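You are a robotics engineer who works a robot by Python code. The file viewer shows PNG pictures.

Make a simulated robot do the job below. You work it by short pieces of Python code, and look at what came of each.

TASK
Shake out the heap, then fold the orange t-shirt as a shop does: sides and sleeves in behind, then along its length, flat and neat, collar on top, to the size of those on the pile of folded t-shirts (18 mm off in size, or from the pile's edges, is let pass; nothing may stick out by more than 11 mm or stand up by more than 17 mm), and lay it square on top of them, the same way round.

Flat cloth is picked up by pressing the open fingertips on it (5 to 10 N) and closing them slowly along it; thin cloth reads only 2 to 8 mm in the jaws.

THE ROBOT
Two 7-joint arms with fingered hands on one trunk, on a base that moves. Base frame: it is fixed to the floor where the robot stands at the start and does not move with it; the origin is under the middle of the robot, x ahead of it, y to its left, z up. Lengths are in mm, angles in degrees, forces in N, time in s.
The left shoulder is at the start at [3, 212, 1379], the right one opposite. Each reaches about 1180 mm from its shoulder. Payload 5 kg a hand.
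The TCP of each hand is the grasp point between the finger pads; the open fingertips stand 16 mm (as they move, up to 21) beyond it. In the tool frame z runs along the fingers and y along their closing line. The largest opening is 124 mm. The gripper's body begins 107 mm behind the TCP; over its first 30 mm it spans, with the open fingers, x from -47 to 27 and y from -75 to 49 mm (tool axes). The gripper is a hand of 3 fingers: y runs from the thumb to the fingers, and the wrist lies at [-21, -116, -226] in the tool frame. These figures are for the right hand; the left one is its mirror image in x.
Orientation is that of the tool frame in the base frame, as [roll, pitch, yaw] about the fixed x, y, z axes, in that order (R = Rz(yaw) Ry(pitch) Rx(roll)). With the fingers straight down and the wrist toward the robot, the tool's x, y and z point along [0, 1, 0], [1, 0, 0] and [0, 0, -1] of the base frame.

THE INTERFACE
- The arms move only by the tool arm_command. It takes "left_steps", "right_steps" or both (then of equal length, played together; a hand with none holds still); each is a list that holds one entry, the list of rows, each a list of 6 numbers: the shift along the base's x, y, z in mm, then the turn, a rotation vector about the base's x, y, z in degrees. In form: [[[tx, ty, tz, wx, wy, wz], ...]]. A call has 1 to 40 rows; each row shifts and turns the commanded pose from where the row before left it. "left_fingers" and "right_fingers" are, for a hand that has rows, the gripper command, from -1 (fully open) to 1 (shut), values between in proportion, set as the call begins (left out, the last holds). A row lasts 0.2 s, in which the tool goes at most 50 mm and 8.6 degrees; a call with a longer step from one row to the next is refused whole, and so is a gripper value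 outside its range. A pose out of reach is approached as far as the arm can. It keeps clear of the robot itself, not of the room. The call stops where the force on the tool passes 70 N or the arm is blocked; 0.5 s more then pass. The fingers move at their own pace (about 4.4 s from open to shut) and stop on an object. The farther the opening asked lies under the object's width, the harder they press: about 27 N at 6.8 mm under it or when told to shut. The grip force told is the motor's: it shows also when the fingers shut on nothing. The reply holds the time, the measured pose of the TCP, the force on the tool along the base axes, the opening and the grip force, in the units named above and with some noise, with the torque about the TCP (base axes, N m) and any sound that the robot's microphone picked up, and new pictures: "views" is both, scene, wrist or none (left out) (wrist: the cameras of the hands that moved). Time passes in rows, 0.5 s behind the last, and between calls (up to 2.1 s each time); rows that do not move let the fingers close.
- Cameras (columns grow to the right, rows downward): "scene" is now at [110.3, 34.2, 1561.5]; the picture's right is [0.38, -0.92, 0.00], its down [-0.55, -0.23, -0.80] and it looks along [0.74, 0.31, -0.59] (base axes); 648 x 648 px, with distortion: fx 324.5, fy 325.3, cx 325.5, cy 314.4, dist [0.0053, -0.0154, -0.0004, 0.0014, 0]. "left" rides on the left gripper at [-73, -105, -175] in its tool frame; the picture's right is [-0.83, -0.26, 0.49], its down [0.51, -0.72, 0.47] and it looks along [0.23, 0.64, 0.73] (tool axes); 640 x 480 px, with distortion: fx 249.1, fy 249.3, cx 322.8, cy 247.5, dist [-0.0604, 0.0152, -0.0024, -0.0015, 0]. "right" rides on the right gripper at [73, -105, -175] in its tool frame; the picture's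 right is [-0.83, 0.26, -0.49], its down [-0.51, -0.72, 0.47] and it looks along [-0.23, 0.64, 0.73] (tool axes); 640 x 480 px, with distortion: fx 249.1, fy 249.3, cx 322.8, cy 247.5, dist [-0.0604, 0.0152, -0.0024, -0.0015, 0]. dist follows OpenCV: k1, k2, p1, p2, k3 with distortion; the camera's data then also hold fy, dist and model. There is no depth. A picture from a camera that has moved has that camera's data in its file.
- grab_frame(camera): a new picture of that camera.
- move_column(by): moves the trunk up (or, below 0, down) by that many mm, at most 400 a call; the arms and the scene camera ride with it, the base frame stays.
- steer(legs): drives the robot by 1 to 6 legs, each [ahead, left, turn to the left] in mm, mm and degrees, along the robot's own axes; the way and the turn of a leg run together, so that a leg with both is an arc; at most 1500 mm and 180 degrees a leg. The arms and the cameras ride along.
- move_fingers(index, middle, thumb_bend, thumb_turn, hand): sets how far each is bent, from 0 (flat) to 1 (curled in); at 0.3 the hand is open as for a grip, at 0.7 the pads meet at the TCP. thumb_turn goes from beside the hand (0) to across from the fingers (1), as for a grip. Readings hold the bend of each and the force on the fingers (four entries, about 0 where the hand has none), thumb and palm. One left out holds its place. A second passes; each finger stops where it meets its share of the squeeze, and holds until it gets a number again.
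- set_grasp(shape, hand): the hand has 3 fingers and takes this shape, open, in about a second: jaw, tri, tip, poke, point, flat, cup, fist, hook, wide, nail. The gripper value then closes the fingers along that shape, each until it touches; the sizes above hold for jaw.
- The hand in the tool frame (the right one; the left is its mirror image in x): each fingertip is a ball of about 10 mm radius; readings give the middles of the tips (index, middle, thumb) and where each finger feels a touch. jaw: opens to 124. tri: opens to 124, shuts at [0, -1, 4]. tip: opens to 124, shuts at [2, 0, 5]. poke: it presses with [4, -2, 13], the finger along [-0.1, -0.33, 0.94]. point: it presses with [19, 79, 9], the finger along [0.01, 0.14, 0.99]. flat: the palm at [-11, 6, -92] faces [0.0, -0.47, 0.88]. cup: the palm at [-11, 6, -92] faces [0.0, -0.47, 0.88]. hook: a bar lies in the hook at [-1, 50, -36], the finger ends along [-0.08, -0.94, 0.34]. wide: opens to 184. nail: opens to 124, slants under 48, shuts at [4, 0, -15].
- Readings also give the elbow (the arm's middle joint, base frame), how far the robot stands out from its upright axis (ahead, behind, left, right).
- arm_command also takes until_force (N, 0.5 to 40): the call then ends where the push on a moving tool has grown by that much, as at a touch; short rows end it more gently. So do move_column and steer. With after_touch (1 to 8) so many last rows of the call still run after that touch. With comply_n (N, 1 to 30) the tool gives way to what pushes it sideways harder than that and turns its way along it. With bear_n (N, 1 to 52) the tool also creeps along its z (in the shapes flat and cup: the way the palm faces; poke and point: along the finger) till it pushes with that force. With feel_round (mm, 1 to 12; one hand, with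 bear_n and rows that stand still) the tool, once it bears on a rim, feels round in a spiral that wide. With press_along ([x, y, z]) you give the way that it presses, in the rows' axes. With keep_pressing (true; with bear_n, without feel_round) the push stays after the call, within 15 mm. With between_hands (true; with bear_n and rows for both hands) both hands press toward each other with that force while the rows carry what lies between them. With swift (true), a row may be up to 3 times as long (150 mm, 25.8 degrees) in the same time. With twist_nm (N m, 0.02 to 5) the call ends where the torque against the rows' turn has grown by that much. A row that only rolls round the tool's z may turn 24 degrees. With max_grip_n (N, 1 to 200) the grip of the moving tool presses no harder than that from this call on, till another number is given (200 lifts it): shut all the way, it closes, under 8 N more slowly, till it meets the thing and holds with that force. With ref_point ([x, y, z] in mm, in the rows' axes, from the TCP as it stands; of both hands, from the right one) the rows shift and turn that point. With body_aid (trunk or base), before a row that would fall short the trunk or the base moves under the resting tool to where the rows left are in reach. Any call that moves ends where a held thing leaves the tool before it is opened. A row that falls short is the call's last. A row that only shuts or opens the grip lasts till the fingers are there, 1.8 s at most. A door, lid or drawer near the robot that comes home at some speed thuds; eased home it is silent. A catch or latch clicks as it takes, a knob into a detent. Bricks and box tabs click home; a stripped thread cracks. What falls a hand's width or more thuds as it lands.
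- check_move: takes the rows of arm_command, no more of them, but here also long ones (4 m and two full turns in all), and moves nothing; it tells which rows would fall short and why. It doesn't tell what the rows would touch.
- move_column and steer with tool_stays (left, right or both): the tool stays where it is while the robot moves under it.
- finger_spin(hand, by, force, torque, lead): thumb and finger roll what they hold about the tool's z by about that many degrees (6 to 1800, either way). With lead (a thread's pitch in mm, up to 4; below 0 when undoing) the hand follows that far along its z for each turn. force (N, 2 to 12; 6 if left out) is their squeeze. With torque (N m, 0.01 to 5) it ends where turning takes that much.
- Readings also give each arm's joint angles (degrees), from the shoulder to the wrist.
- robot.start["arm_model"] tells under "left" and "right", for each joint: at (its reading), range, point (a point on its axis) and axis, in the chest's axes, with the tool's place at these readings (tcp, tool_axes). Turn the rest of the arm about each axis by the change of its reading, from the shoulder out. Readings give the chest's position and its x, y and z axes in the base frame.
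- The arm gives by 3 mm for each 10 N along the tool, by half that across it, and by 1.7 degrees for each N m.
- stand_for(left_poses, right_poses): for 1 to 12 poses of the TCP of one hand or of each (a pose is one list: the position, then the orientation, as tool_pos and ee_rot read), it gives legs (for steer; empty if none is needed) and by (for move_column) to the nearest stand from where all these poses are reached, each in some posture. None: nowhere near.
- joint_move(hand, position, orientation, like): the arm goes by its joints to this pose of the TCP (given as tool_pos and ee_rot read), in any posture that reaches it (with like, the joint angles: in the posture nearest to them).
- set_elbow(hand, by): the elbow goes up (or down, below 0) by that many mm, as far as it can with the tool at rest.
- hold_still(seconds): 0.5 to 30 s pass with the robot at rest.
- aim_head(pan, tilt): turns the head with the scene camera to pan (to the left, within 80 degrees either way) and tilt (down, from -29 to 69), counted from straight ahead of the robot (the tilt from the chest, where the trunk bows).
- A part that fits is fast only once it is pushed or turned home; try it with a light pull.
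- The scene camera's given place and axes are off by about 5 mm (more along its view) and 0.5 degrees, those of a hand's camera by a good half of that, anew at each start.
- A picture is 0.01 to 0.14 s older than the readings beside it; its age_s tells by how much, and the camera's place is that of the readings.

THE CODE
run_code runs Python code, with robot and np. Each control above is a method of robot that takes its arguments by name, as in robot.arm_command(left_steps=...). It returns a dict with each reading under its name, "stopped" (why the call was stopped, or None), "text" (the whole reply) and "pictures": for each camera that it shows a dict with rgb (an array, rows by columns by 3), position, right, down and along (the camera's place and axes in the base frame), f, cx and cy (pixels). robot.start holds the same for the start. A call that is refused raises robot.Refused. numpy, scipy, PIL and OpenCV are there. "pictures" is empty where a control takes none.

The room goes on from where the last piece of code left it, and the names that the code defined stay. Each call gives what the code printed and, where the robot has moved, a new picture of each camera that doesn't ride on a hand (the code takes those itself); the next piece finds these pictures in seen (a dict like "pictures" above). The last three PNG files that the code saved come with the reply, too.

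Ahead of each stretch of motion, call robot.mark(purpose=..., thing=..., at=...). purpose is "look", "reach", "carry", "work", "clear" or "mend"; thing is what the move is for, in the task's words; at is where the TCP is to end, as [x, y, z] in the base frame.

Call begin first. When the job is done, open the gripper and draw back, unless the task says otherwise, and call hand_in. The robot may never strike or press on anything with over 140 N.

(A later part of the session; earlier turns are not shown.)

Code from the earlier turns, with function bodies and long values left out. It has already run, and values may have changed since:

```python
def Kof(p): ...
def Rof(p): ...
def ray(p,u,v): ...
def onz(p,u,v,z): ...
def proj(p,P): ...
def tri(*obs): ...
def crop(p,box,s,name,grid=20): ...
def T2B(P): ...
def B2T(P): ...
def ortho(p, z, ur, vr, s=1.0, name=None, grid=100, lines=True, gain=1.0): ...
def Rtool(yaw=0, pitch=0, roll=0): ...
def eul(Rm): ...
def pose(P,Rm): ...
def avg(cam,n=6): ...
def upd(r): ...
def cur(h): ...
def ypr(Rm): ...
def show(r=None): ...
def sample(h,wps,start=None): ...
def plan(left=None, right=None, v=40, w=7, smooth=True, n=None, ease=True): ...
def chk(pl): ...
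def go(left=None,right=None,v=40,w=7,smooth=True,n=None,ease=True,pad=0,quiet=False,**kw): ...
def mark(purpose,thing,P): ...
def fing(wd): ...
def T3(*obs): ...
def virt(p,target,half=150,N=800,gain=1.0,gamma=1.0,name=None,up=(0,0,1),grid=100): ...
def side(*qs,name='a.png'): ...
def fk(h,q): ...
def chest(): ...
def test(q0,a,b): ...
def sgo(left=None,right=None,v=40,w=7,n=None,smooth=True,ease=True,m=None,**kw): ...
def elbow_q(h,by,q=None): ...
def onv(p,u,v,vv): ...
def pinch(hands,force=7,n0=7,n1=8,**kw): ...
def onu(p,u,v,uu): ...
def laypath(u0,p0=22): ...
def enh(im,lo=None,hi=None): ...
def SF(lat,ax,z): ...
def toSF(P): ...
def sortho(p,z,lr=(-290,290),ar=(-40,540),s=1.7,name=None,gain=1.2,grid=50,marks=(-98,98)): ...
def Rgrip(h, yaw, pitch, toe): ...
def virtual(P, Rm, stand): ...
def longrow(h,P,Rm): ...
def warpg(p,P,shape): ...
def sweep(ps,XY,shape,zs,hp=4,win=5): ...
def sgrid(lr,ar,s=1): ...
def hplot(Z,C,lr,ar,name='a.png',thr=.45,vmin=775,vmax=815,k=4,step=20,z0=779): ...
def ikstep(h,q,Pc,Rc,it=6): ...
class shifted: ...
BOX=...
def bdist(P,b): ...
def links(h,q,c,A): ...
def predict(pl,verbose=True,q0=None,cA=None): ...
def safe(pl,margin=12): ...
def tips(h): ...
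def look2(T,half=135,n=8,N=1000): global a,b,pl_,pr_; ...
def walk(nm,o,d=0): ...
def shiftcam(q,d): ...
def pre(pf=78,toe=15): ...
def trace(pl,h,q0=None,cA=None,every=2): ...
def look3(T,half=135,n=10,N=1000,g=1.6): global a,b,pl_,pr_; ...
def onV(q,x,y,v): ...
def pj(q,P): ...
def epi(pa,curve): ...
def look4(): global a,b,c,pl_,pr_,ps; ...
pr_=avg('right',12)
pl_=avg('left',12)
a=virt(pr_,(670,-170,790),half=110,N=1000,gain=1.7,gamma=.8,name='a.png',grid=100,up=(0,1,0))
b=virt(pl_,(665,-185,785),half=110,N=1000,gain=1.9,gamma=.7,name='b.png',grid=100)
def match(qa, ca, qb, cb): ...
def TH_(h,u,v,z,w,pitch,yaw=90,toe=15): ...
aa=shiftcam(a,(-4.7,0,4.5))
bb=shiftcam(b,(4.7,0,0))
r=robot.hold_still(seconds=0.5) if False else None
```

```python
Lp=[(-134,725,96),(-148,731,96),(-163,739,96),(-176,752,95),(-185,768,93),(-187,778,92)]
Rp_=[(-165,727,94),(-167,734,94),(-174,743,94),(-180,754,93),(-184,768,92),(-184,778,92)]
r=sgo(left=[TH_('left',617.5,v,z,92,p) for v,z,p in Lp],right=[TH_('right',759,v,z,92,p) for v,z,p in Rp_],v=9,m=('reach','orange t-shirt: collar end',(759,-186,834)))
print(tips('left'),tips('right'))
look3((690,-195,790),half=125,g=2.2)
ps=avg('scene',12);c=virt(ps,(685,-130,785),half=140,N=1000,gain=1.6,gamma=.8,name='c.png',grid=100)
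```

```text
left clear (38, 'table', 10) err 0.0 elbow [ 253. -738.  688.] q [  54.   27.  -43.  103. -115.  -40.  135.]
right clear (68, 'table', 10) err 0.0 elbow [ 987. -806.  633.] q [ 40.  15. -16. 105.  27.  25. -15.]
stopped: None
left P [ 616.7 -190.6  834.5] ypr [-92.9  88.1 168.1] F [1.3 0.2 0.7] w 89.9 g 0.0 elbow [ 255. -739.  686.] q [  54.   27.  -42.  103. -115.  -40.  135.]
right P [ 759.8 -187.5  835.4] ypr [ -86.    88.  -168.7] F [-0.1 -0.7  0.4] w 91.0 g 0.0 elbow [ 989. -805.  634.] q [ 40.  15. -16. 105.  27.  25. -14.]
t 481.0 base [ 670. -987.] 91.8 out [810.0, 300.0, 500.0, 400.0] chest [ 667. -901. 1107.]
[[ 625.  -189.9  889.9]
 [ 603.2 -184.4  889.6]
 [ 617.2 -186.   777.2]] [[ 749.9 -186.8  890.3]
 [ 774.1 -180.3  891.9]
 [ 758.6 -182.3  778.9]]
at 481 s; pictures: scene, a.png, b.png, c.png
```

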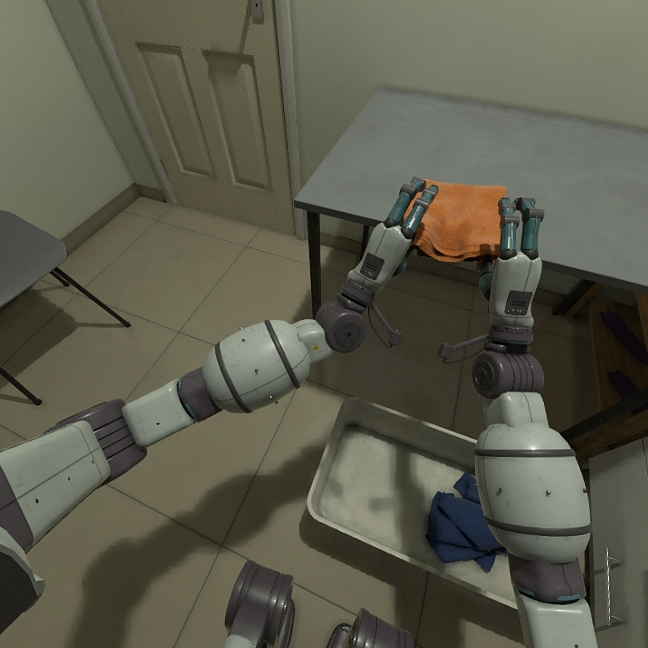

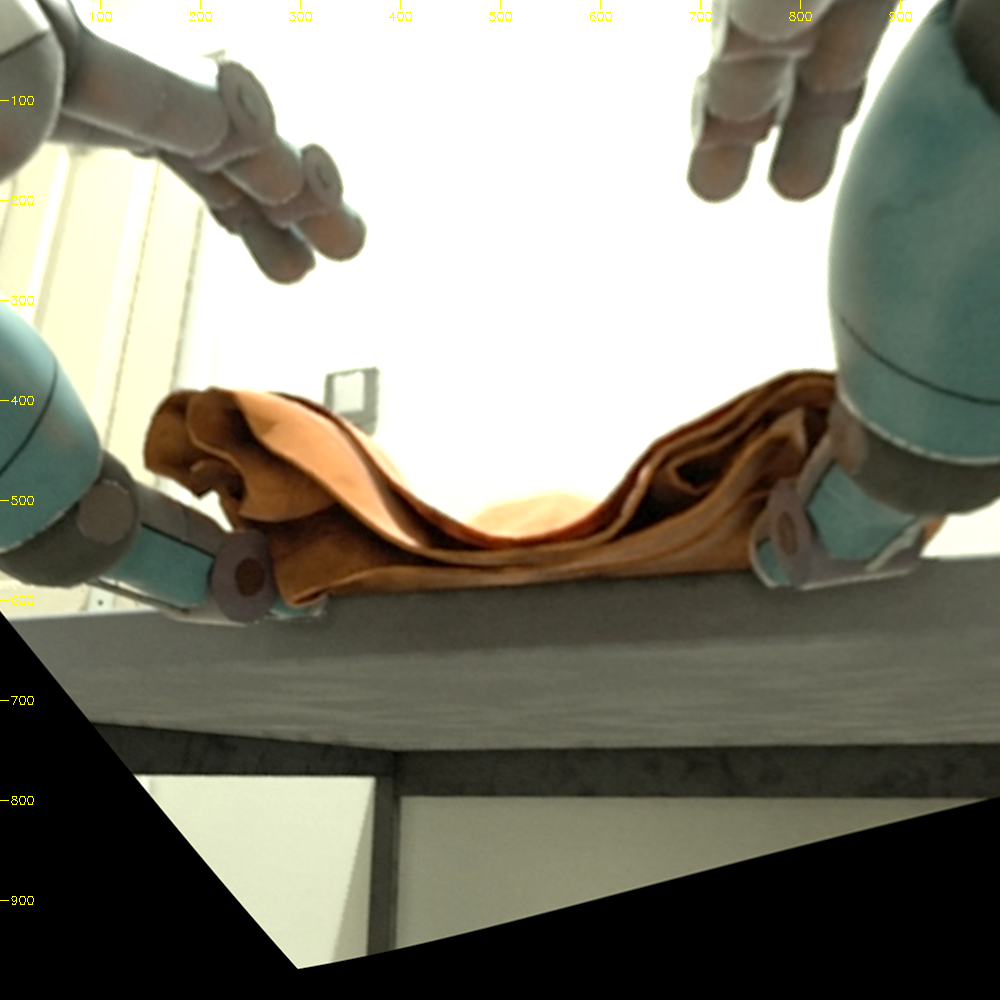

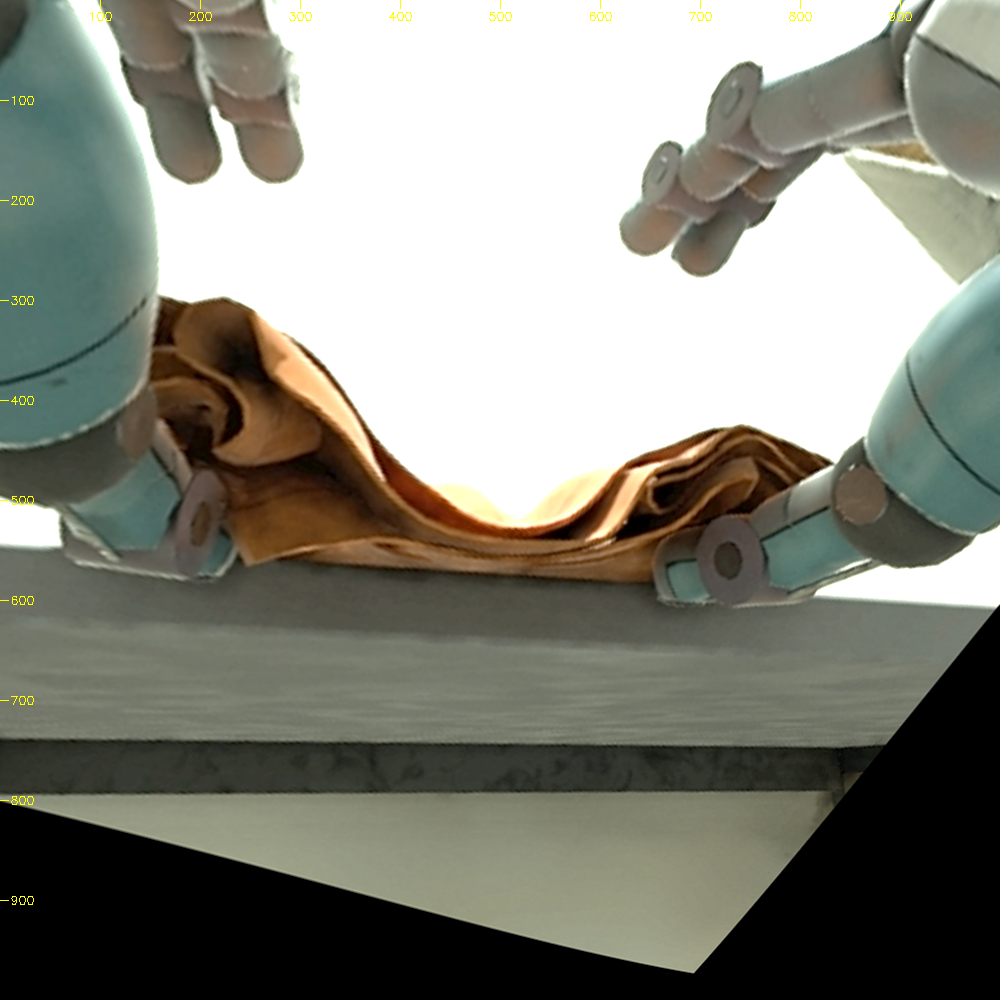

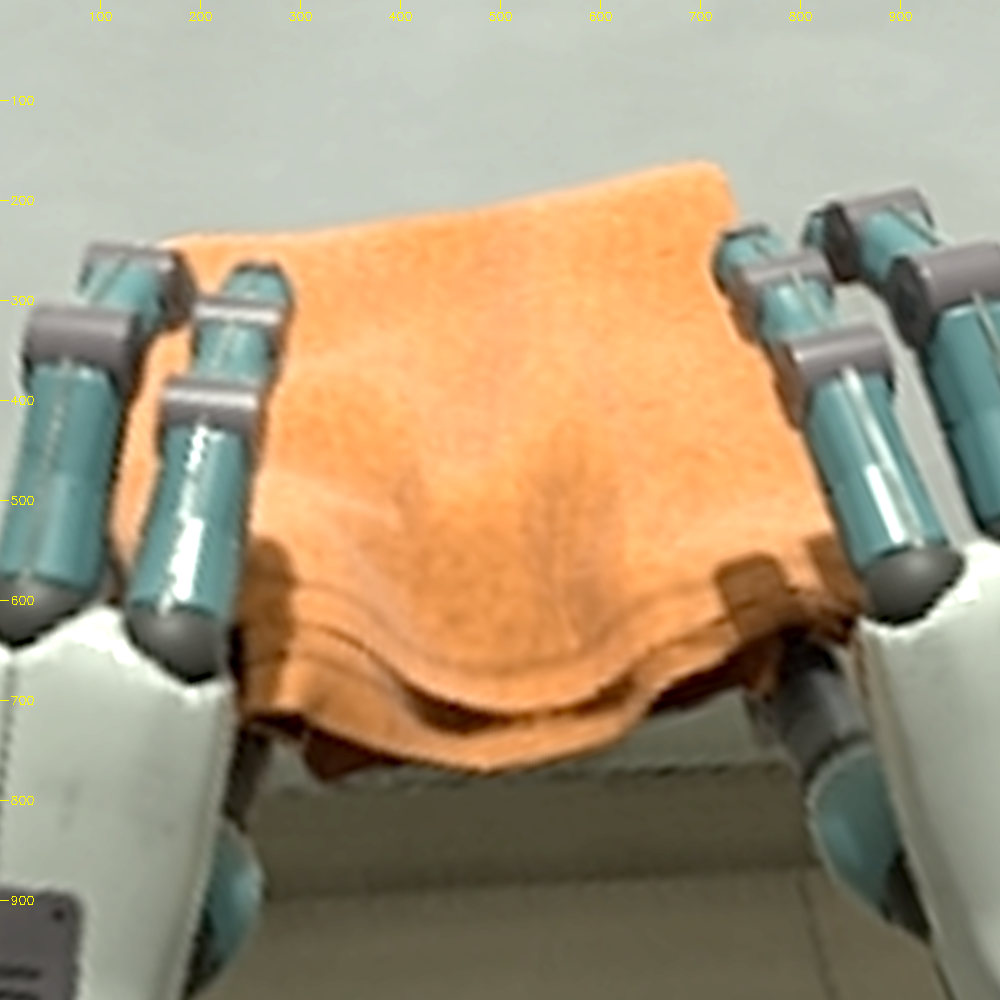

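```python
aa=shiftcam(a,(-4.7,0,4.5));bb=shiftcam(b,(4.7,0,0))
print('tipL',T3((aa,292,603),(bb,247,565)),T3((aa,292,603),(c,325,780)))
print('tipR',T3((aa,800,408),(bb,750,458)))
print('seamR',T3((aa,672,470),(bb,648,485)))
print('L 2nd top',T3((aa,210,390),(bb,220,300)))
print('L seam',T3((aa,330,495),(bb,318,440)))
print('joints',T3((aa,248,577),(bb,200,522)),T3((aa,787,532),(bb,727,558)))
# hem lines from the scene picture against the level cameras
top=[(255,600),(300,622),(360,655),(420,700),(500,715),(560,705),(620,668),(680,640),(740,615),(800,603)]
sec=[(250,715),(300,715),(360,745),(430,765),(500,772),(570,755),(630,720),(680,680),(750,650),(790,628)]
print('top');match(c,top[:5],aa,[(150,430),(175,395),(280,392),(320,402),(360,432),(400,490),(450,527),(500,540),(560,535),(600,512)])
match(c,top[5:],bb,[(520,530),(570,515),(620,468),(690,440),(740,427),(790,442),(830,460)])
print('sec');match(c,sec[:5],aa,[(185,420),(210,390),(240,410),(262,445),(320,490),(370,535),(420,550),(500,552),(560,548)])
match(c,sec[5:],bb,[(500,540),(560,545),(610,535),(645,475),(700,450),(745,435),(800,462)])
a2=virt(pr_,(620,-205,800),half=55,N=900,gain=2.6,gamma=.75,name='a.png',grid=100)
b2=virt(pl_,(755,-200,800),half=55,N=900,gain=2.6,gamma=.75,name='b.png',grid=100)
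```

```text
tipL (array([ 636.9, -206.5,  767.5]), [1.1, 1.1]) (array([ 637.1, -216.1,  764.6]), [5.0, 5.0])
tipR (array([ 755.4, -212.8,  801.5]), [1.0, 1.0])
seamR (array([ 728. , -210.1,  791.9]), [0.3, 0.3])
L 2nd top (array([ 628.7, -236.9,  810.7]), [0.5, 0.5])
L seam (array([ 649.3, -215.8,  792. ]), [0.3, 0.3])
joints (array([ 627.3, -211.2,  774. ]), [0.4, 0.4]) (array([ 750.5, -205.2,  776.9]), [0.8, 0.8])
top
(255, 600) (array([ 618.1, -217.3,  821.7]), [0.0, 0.0])
(300, 622) (array([ 628.7, -222.2,  818. ]), [0.1, 0.1])
(360, 655) (array([ 642.8, -229.4,  812.5]), [0.1, 0.1])
(420, 700) (array([ 656.9, -237.3,  804.1]), [0.0, 0.0])
(500, 715) (array([ 677.9, -218.9,  782.1]), [0.0, 0.0])
(560, 705) (array([ 694.7, -210.8,  777.4]), [0.6, 0.6])
(620, 668) (array([ 710. , -205.6,  784.6]), [0.0, 0.0])
(680, 640) (array([ 724.4, -210.6,  796.9]), [0.0, 0.0])
(740, 615) (array([ 739.4, -210.9,  804.3]), [0.0, 0.0])
(800, 603) (array([ 754.2, -212.7,  808.7]), [0.0, 0.0])
sec
(250, 715) (array([ 618.6, -236.3,  804. ]), [3.6, 3.6])
(300, 715) (array([ 627.8, -240.8,  804.2]), [0.0, 0.0])
(360, 745) (array([ 641.9, -248.9,  800.8]), [0.0, 0.0])
(430, 765) (array([ 659. , -238. ,  783.5]), [0.0, 0.0])
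(500, 772) (array([ 677.1, -229.4,  772.4]), [0.0, 0.0])
(570, 755) (array([ 695.5, -222.7,  770.8]), [0.1, 0.1])
(630, 720) (array([ 711.8, -215.5,  775.3]), [0.0, 0.0])
(680, 680) (array([ 723.6, -218.8,  790.6]), [0.0, 0.0])
(750, 650) (array([ 740.9, -219. ,  799.4]), [0.1, 0.1])
(790, 628) (array([ 751.1, -217.1,  804.3]), [0.0, 0.0])
at 481 s; pictures: a.png, b.png
```

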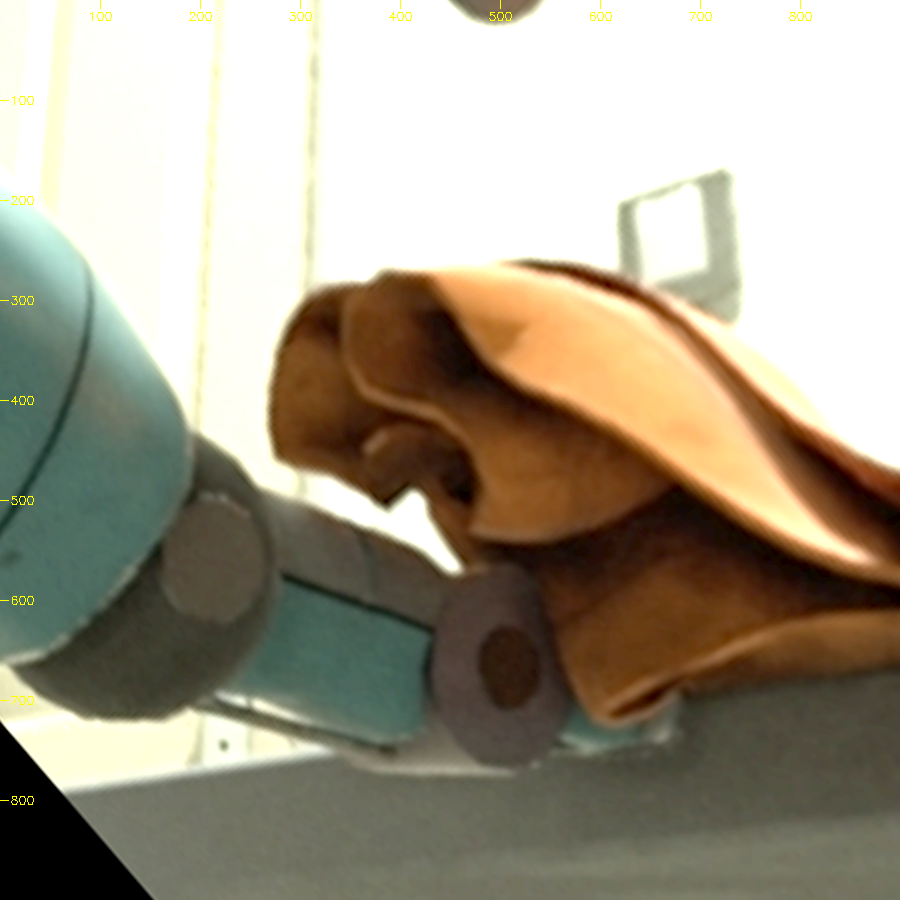

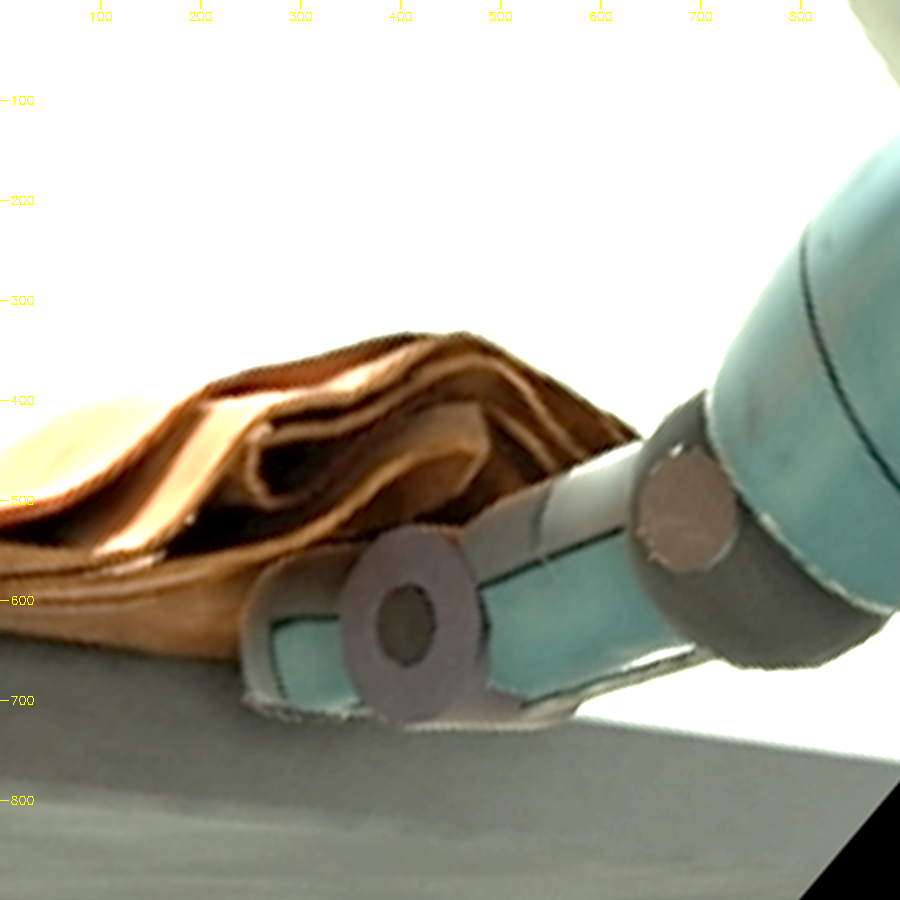

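```python
wp=[TH_('right',759,-180,754,92,92),TH_('right',759,-173,738,92,92),TH_('right',759,-175,716,92,92),TH_('right',762,-243,716,92,88)]
r=sgo(right=wp,v=16,m=('mend','orange t-shirt: hem drawn out too far',(762,-243,772)))
wp=[((758,-240,845),Rgrip('right',92,68,8)),((712,-140,895),Rgrip('right',100,34,0)),((640,-60,885),Rtool(120,8)),((615,-50,865),Rtool(122,4))]
pl=plan(right=wp,v=35,w=7);print(safe(pl))
```

```text
right clear (74, 'table', 10) err 0.0 elbow [ 995. -873.  630.] q [ 32.  15. -16. 108.  27.  27. -15.]
stopped: None
left P [ 616.8 -190.7  834.6] ypr [-93.6  88.  168.7] F [1.5 0.1 0.3] w 89.9 g 0.1 elbow [ 255. -739.  686.] q [  54.   27.  -43.  103. -115.  -40.  135.]
right P [ 762.9 -242.2  773.2] ypr [98.7 88.1  6. ] F [-0.3 -0.5  0.3] w 91.0 g 0.0 elbow [ 997. -871.  630.] q [ 32.  16. -16. 108.  27.  27. -15.]
t 483.6 base [ 670. -987.] 91.8 out [810.0, 300.0, 500.0, 410.0] chest [ 667. -901. 1106.]
right clear (141, 'table', 10) err 0.0 elbow [ 772. -500.  820.] q [ 86. -11.  -5.  80.  10. -92. -16.]
True
at 484 s; pictures: scene
```

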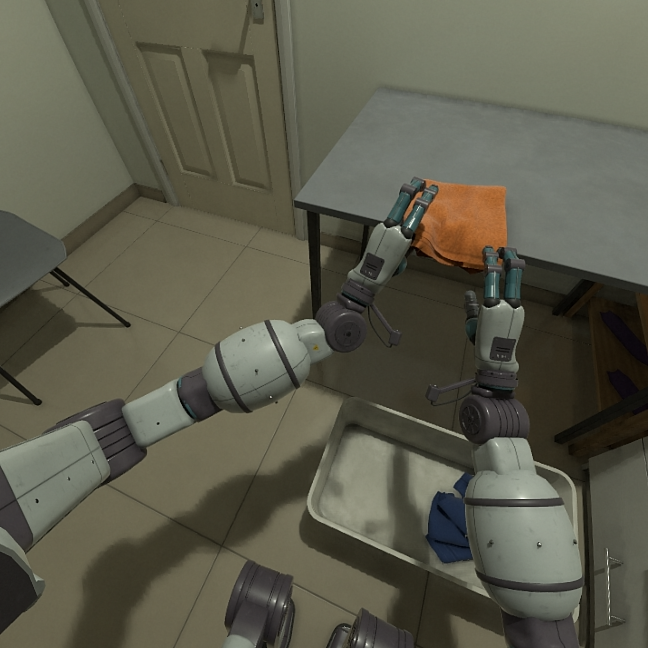

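```python
r=sgo(right=wp,v=35,w=7,right_fingers=fing(7),m=('mend','orange t-shirt: hem drawn out too far',(615,-50,865)))
print(tips('right'))
pr_=avg('right',10);pl_=avg('left',10);ps=avg('scene',12)
a=virt(pr_,(620,-70,795),half=140,N=1000,gain=1.4,gamma=.85,name='a.png',grid=100,up=(0,1,0))
b=virt(pl_,(680,-195,785),half=120,N=1000,gain=2.0,gamma=.75,name='b.png',grid=100)
c=virt(ps,(685,-130,785),half=140,N=1000,gain=1.6,gamma=.8,name='c.png',grid=100)
```

```text
right clear (141, 'table', 10) err 0.0 elbow [ 772. -500.  820.] q [ 86. -11.  -5.  80.  10. -92. -16.]
stopped: None
left P [ 617.2 -190.8  834.6] ypr [-93.6  88.  168.7] F [1.4 0.  0.6] w 89.9 g 0.0 elbow [ 255. -739.  686.] q [  54.   27.  -42.  103. -115.  -40.  135.]
right P [615.3 -51.1 865. ] ypr [1.219e+02 3.600e+00 1.000e-01] F [-0.1 -0.4  0.5] w 7.2 g 0.0 elbow [ 948. -456.  879.] q [ 95.  13. -39.  80.  40. -81.   9.]
t 488.1 base [ 670. -987.] 91.8 out [1000.0, 300.0, 500.0, 390.0] chest [ 667. -901. 1106.]
[[601.6 -44.  860.8]
 [620.7 -30.2 860.5]
 [624.3 -63.7 860.9]]
at 488 s; pictures: scene, a.png, b.png, c.png
```

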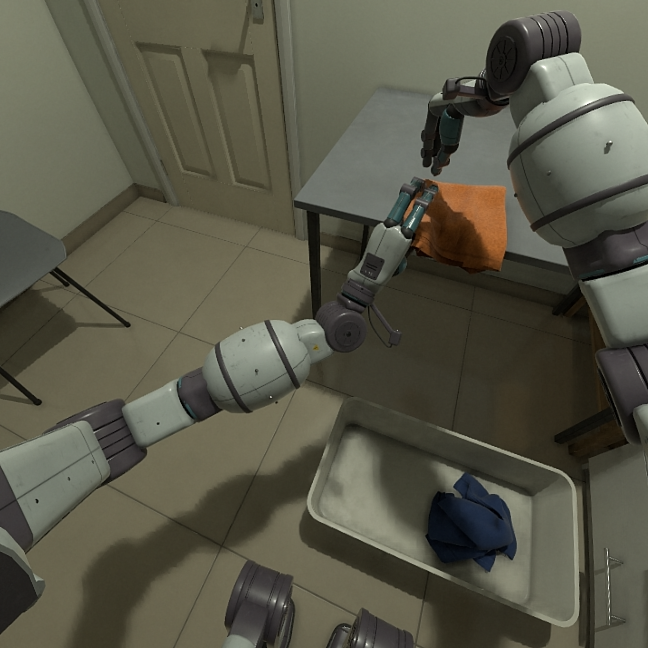

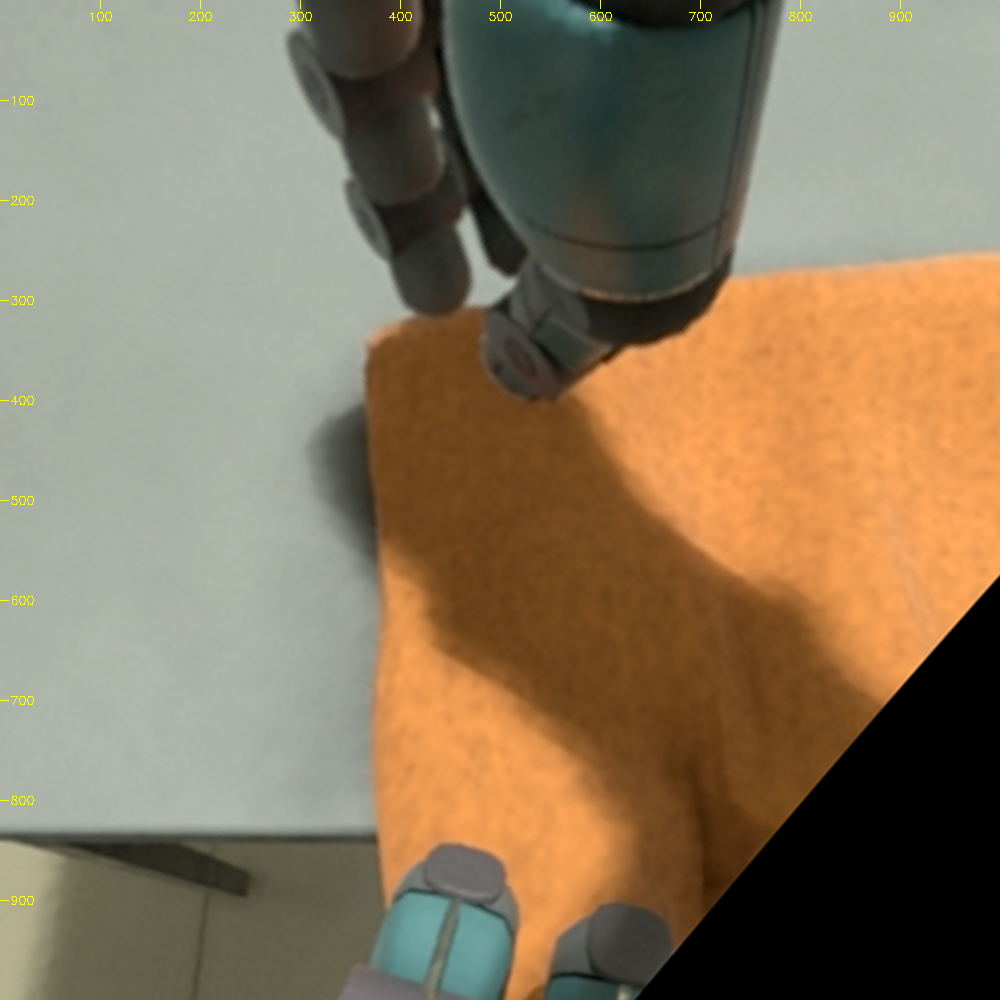

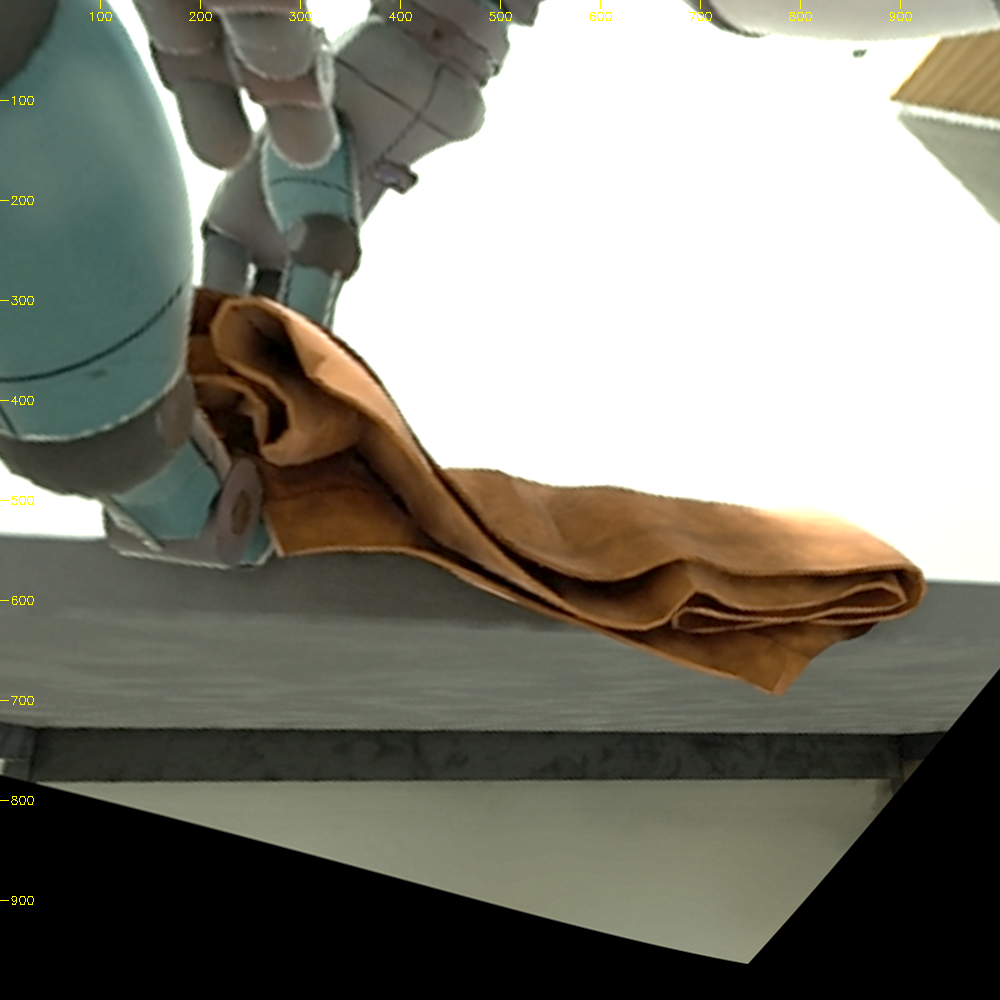

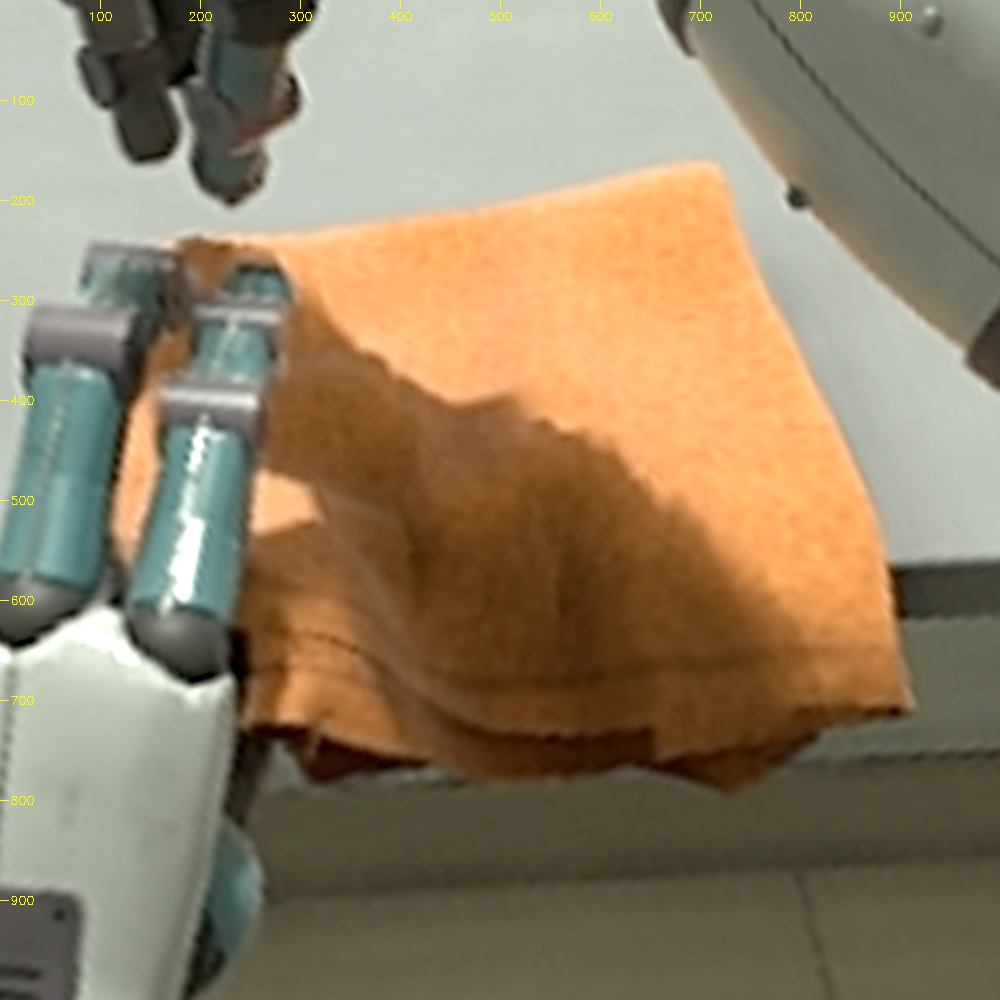

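```python
aa=shiftcam(a,(-5.6,0,0))
print([B2T(onz(aa,*xy,793)).round().tolist() for xy in [(368,345),(470,308),(740,278),(990,255),(380,600),(377,830)]])
a0,b0,c0=a,b,c
RR=Rtool(122,4)
r=sgo(right=[((611,-62,830),RR),((611,-62,812),RR),((610,-44,812),RR)],v=12,ease=False,smooth=False,m=('mend','orange t-shirt: roll the fold back',(610,-44,812)))
def look5():
    global pr_,pl_,ps,a,b,c
    pr_=avg('right',10);pl_=avg('left',10);ps=avg('scene',12)
    a=virt(pr_,(620,-70,795),half=140,N=1000,gain=1.4,gamma=.85,name='a.png',grid=100,up=(0,1,0))
    b=virt(pl_,(680,-195,785),half=120,N=1000,gain=2.0,gamma=.75,name='b.png',grid=100)
    c=virt(ps,(685,-130,785),half=140,N=1000,gain=1.6,gamma=.8,name='c.png',grid=100)
look5()
```

```text
[[574.0, -16.0, 793.0], [605.0, -2.0, 793.0], [692.0, 12.0, 793.0], [775.0, 22.0, 793.0], [582.0, -99.0, 793.0], [585.0, -158.0, 793.0]]
right clear (96, 'table', 10) err 0.0 elbow [ 945. -468.  856.] q [ 92.  12. -40.  78.  38. -76.   8.]
stopped: None
left P [ 616.9 -190.8  834.7] ypr [-93.5  88.  168.7] F [1.4 0.1 0.7] w 89.9 g 0.1 elbow [ 255. -739.  686.] q [  54.   27.  -42.  103. -115.  -40.  135.]
right P [609.1 -44.  811.9] ypr [121.9   4.2   0.2] F [ 0.1 -0.9  1.5] w 7.2 g 0.0 elbow [ 944. -469.  854.] q [ 92.  12. -39.  78.  38. -76.   8.]
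t 490.1 base [ 670. -987.] 91.8 out [1000.0, 300.0, 500.0, 380.0] chest [ 667. -901. 1106.]
at 495 s; pictures: scene, a.png, b.png, c.png
```

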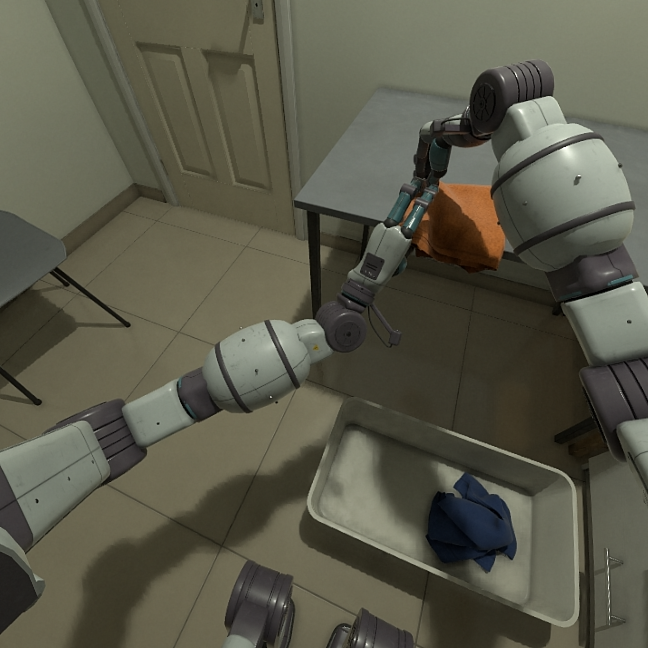

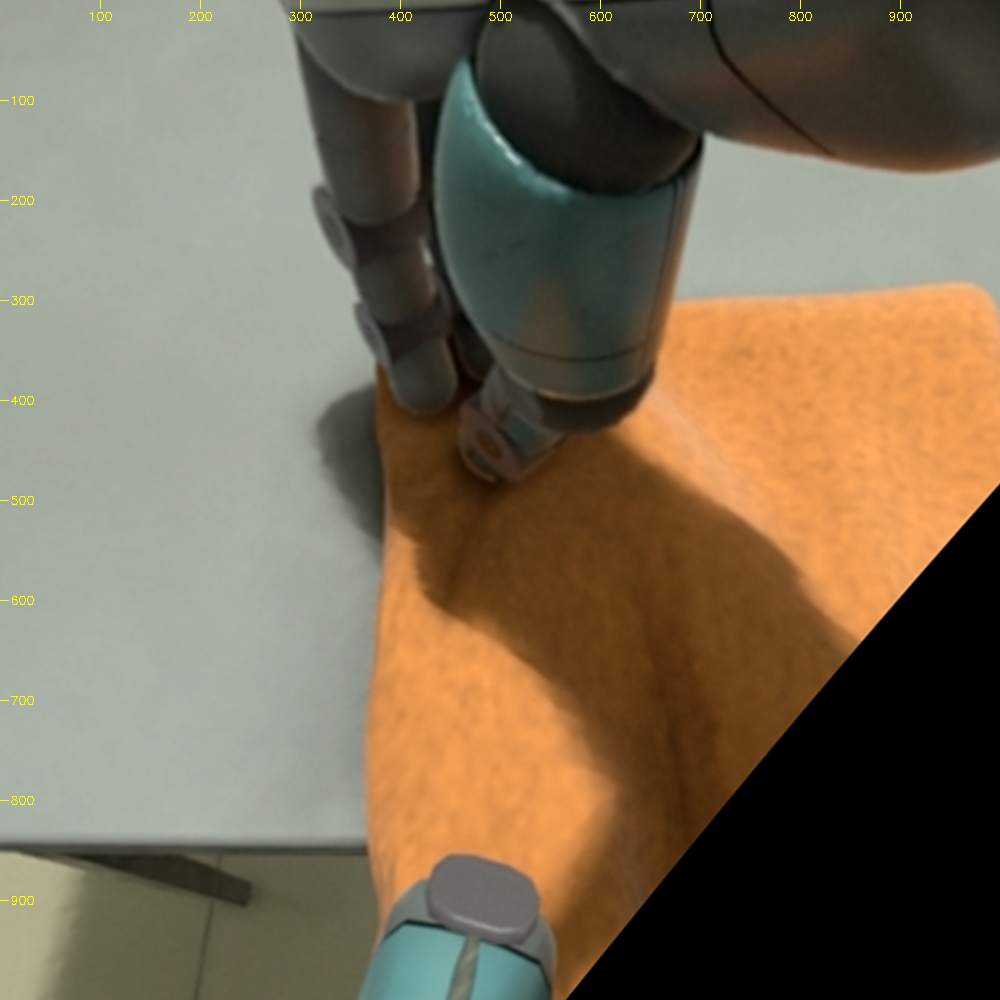

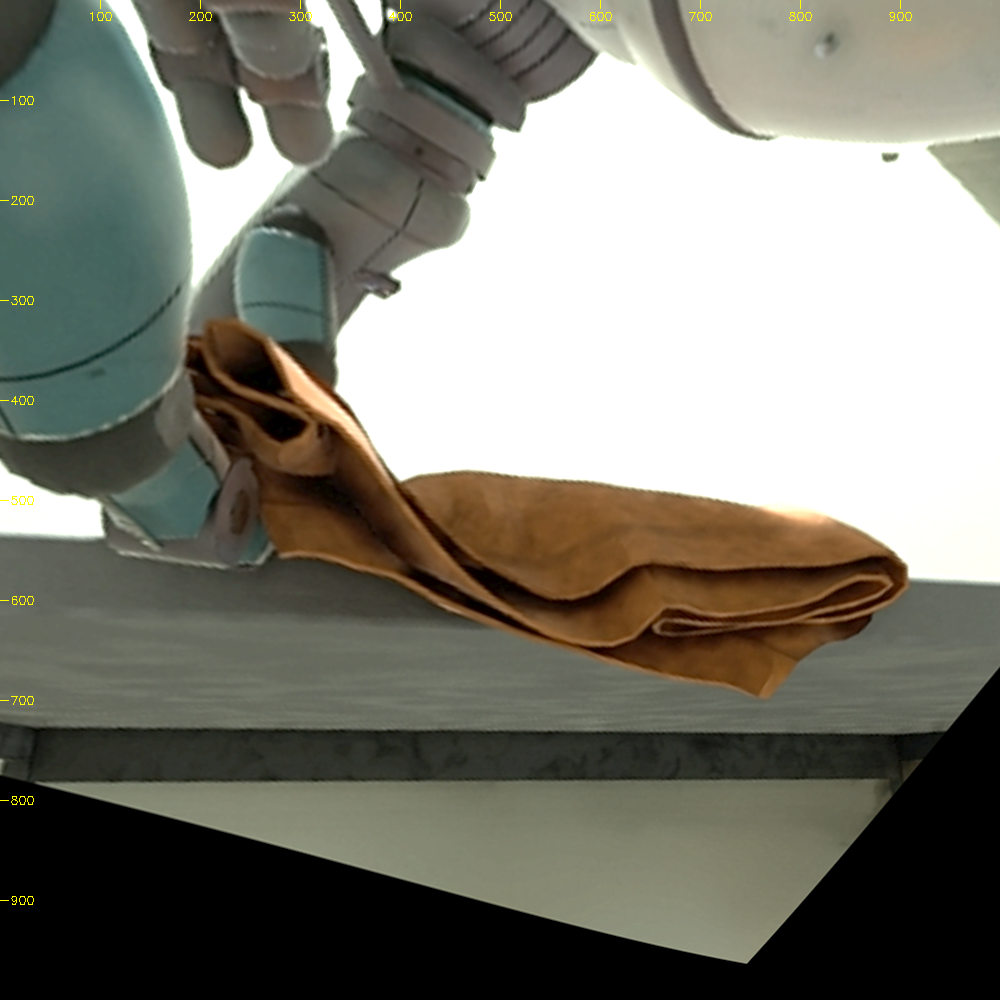

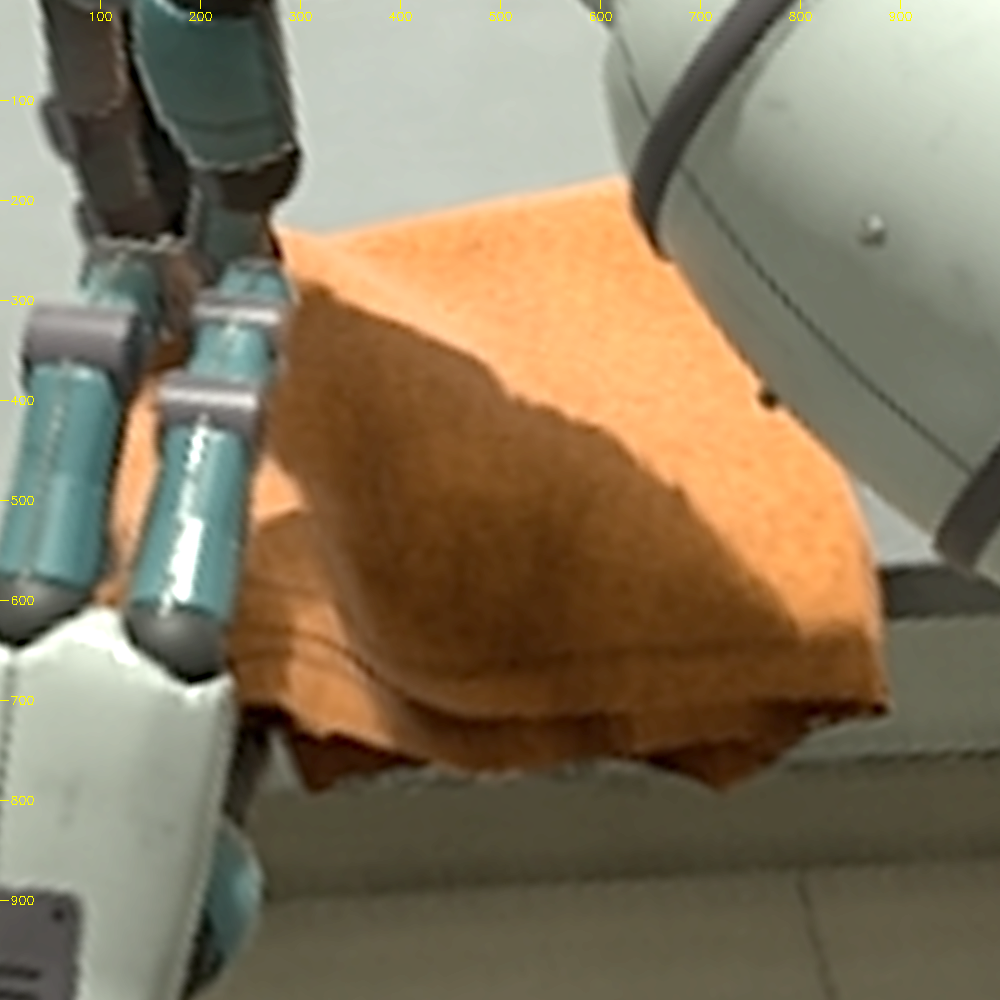

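```python
bb=shiftcam(b,(4.7,0,0));bb0=shiftcam(b0,(4.7,0,0))
print('before');match(c0,[(275,725),(305,725),(350,745)],bb0,[(212,340),(225,308),(255,298),(285,310),(320,370),(370,425),(420,490)])
print('now');match(c,[(255,707),(285,712),(330,735)],bb,[(205,350),(208,322),(235,320),(270,345),(290,395),(340,450),(400,530)])
print('tipL',T3((bb0,282,555),(c0,320,783)),T3((bb,282,558),(c,315,792)))
print('tipR',T3((bb0,783,693),(c0,735,795)),T3((bb,768,697),(c,725,790)))
print('rc',T3((bb0,922,575),(c0,910,708)),T3((bb,905,572),(c,887,708)))
A=virt(pr_,(620,-190,800),half=70,N=800,gain=1.6,gamma=.8,name='a.png',grid=100,up=(0,1,0))
B=virt(pl_,(630,-210,800),half=50,N=800,gain=2.6,gamma=.75,name='b.png',grid=100)
C=virt(ps,(650,-200,790),half=70,N=800,gain=2.0,gamma=.8,name='c.png',grid=100)
```

```text
before
(275, 725) (array([ 622.1, -236.7,  798. ]), [0.5, 0.5])
(305, 725) (array([ 629. , -243.2,  803. ]), [0.0, 0.0])
(350, 745) (array([ 639.5, -243.1,  795.8]), [0.0, 0.0])
now
(255, 707) (array([ 618.6, -230.4,  799.1]), [1.8, 1.8])
(285, 712) (array([ 624.2, -237. ,  802.1]), [0.0, 0.0])
(330, 735) (array([ 634.8, -236.9,  794. ]), [0.0, 0.0])
tipL (array([ 634.3, -218.9,  762.7]), [2.8, 2.8]) (array([ 633.7, -220.8,  761.6]), [3.5, 3.5])
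tipR (array([ 743.4, -209. ,  740.1]), [1.8, 1.8]) (array([ 741.2, -206.1,  739.5]), [1.9, 1.9])
rc (array([ 786.6, -208. ,  768.2]), [0.3, 0.3]) (array([ 780.8, -208.7,  768.7]), [0.3, 0.3])
at 495 s; pictures: a.png, b.png, c.png
```

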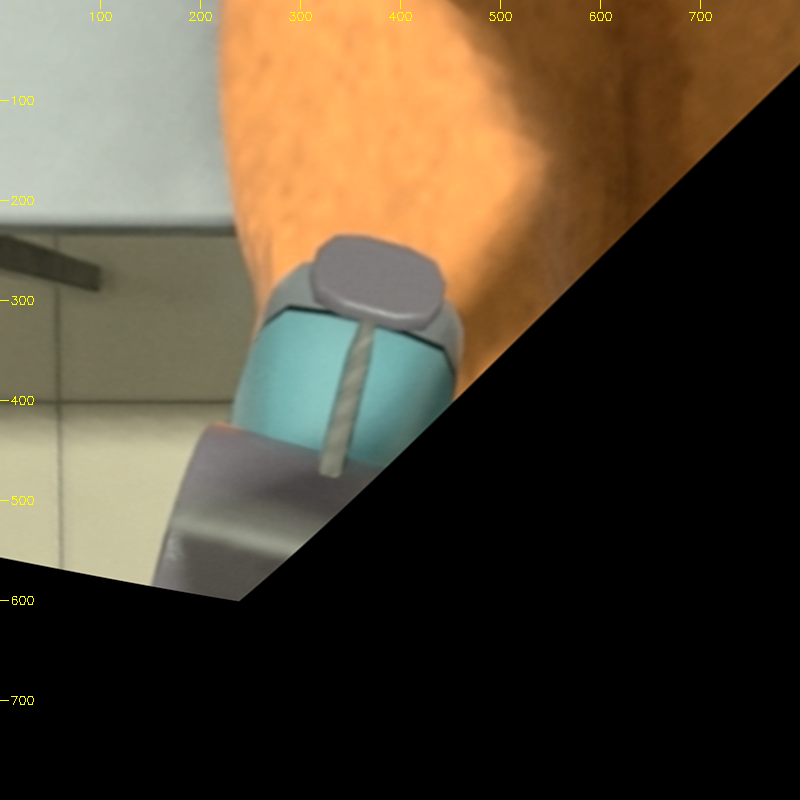

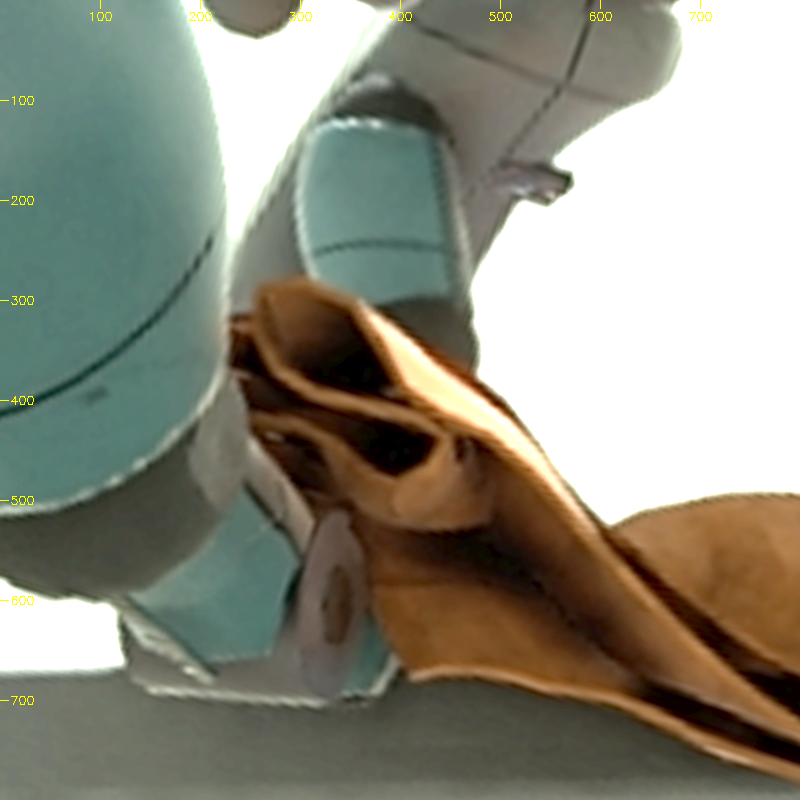

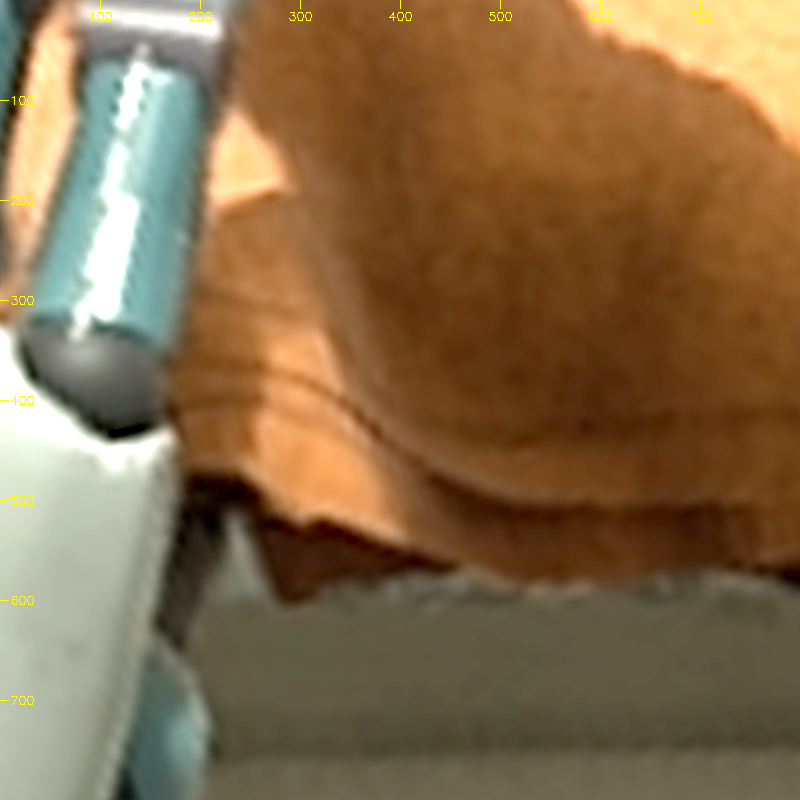

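```python
a0,b0,c0=a,b,c
r=sgo(right=[((612,-24,811.5),RR)],v=8,ease=False,smooth=False,m=('mend','orange t-shirt: roll the fold back',(612,-24,811.5)))
look5()
```

```text
right clear (96, 'table', 10) err 0.0 elbow [ 936. -461.  866.] q [ 94.  11. -39.  74.  38. -74.   6.]
stopped: None
left P [ 616.8 -190.9  834.7] ypr [-93.6  88.  168.7] F [ 1.6 -0.1  0.6] w 89.9 g 0.1 elbow [ 255. -739.  686.] q [  54.   27.  -42.  103. -115.  -40.  135.]
right P [612.3 -24.1 811.7] ypr [121.9   4.   -0.3] F [-0.1 -1.2  1.1] w 7.8 g 0.2 elbow [ 936. -461.  865.] q [ 94.  11. -39.  74.  38. -74.   6.]
t 498.7 base [ 670. -987.] 91.8 out [1020.0, 300.0, 500.0, 370.0] chest [ 667. -901. 1106.]
at 504 s; pictures: scene, a.png, b.png, c.png
```

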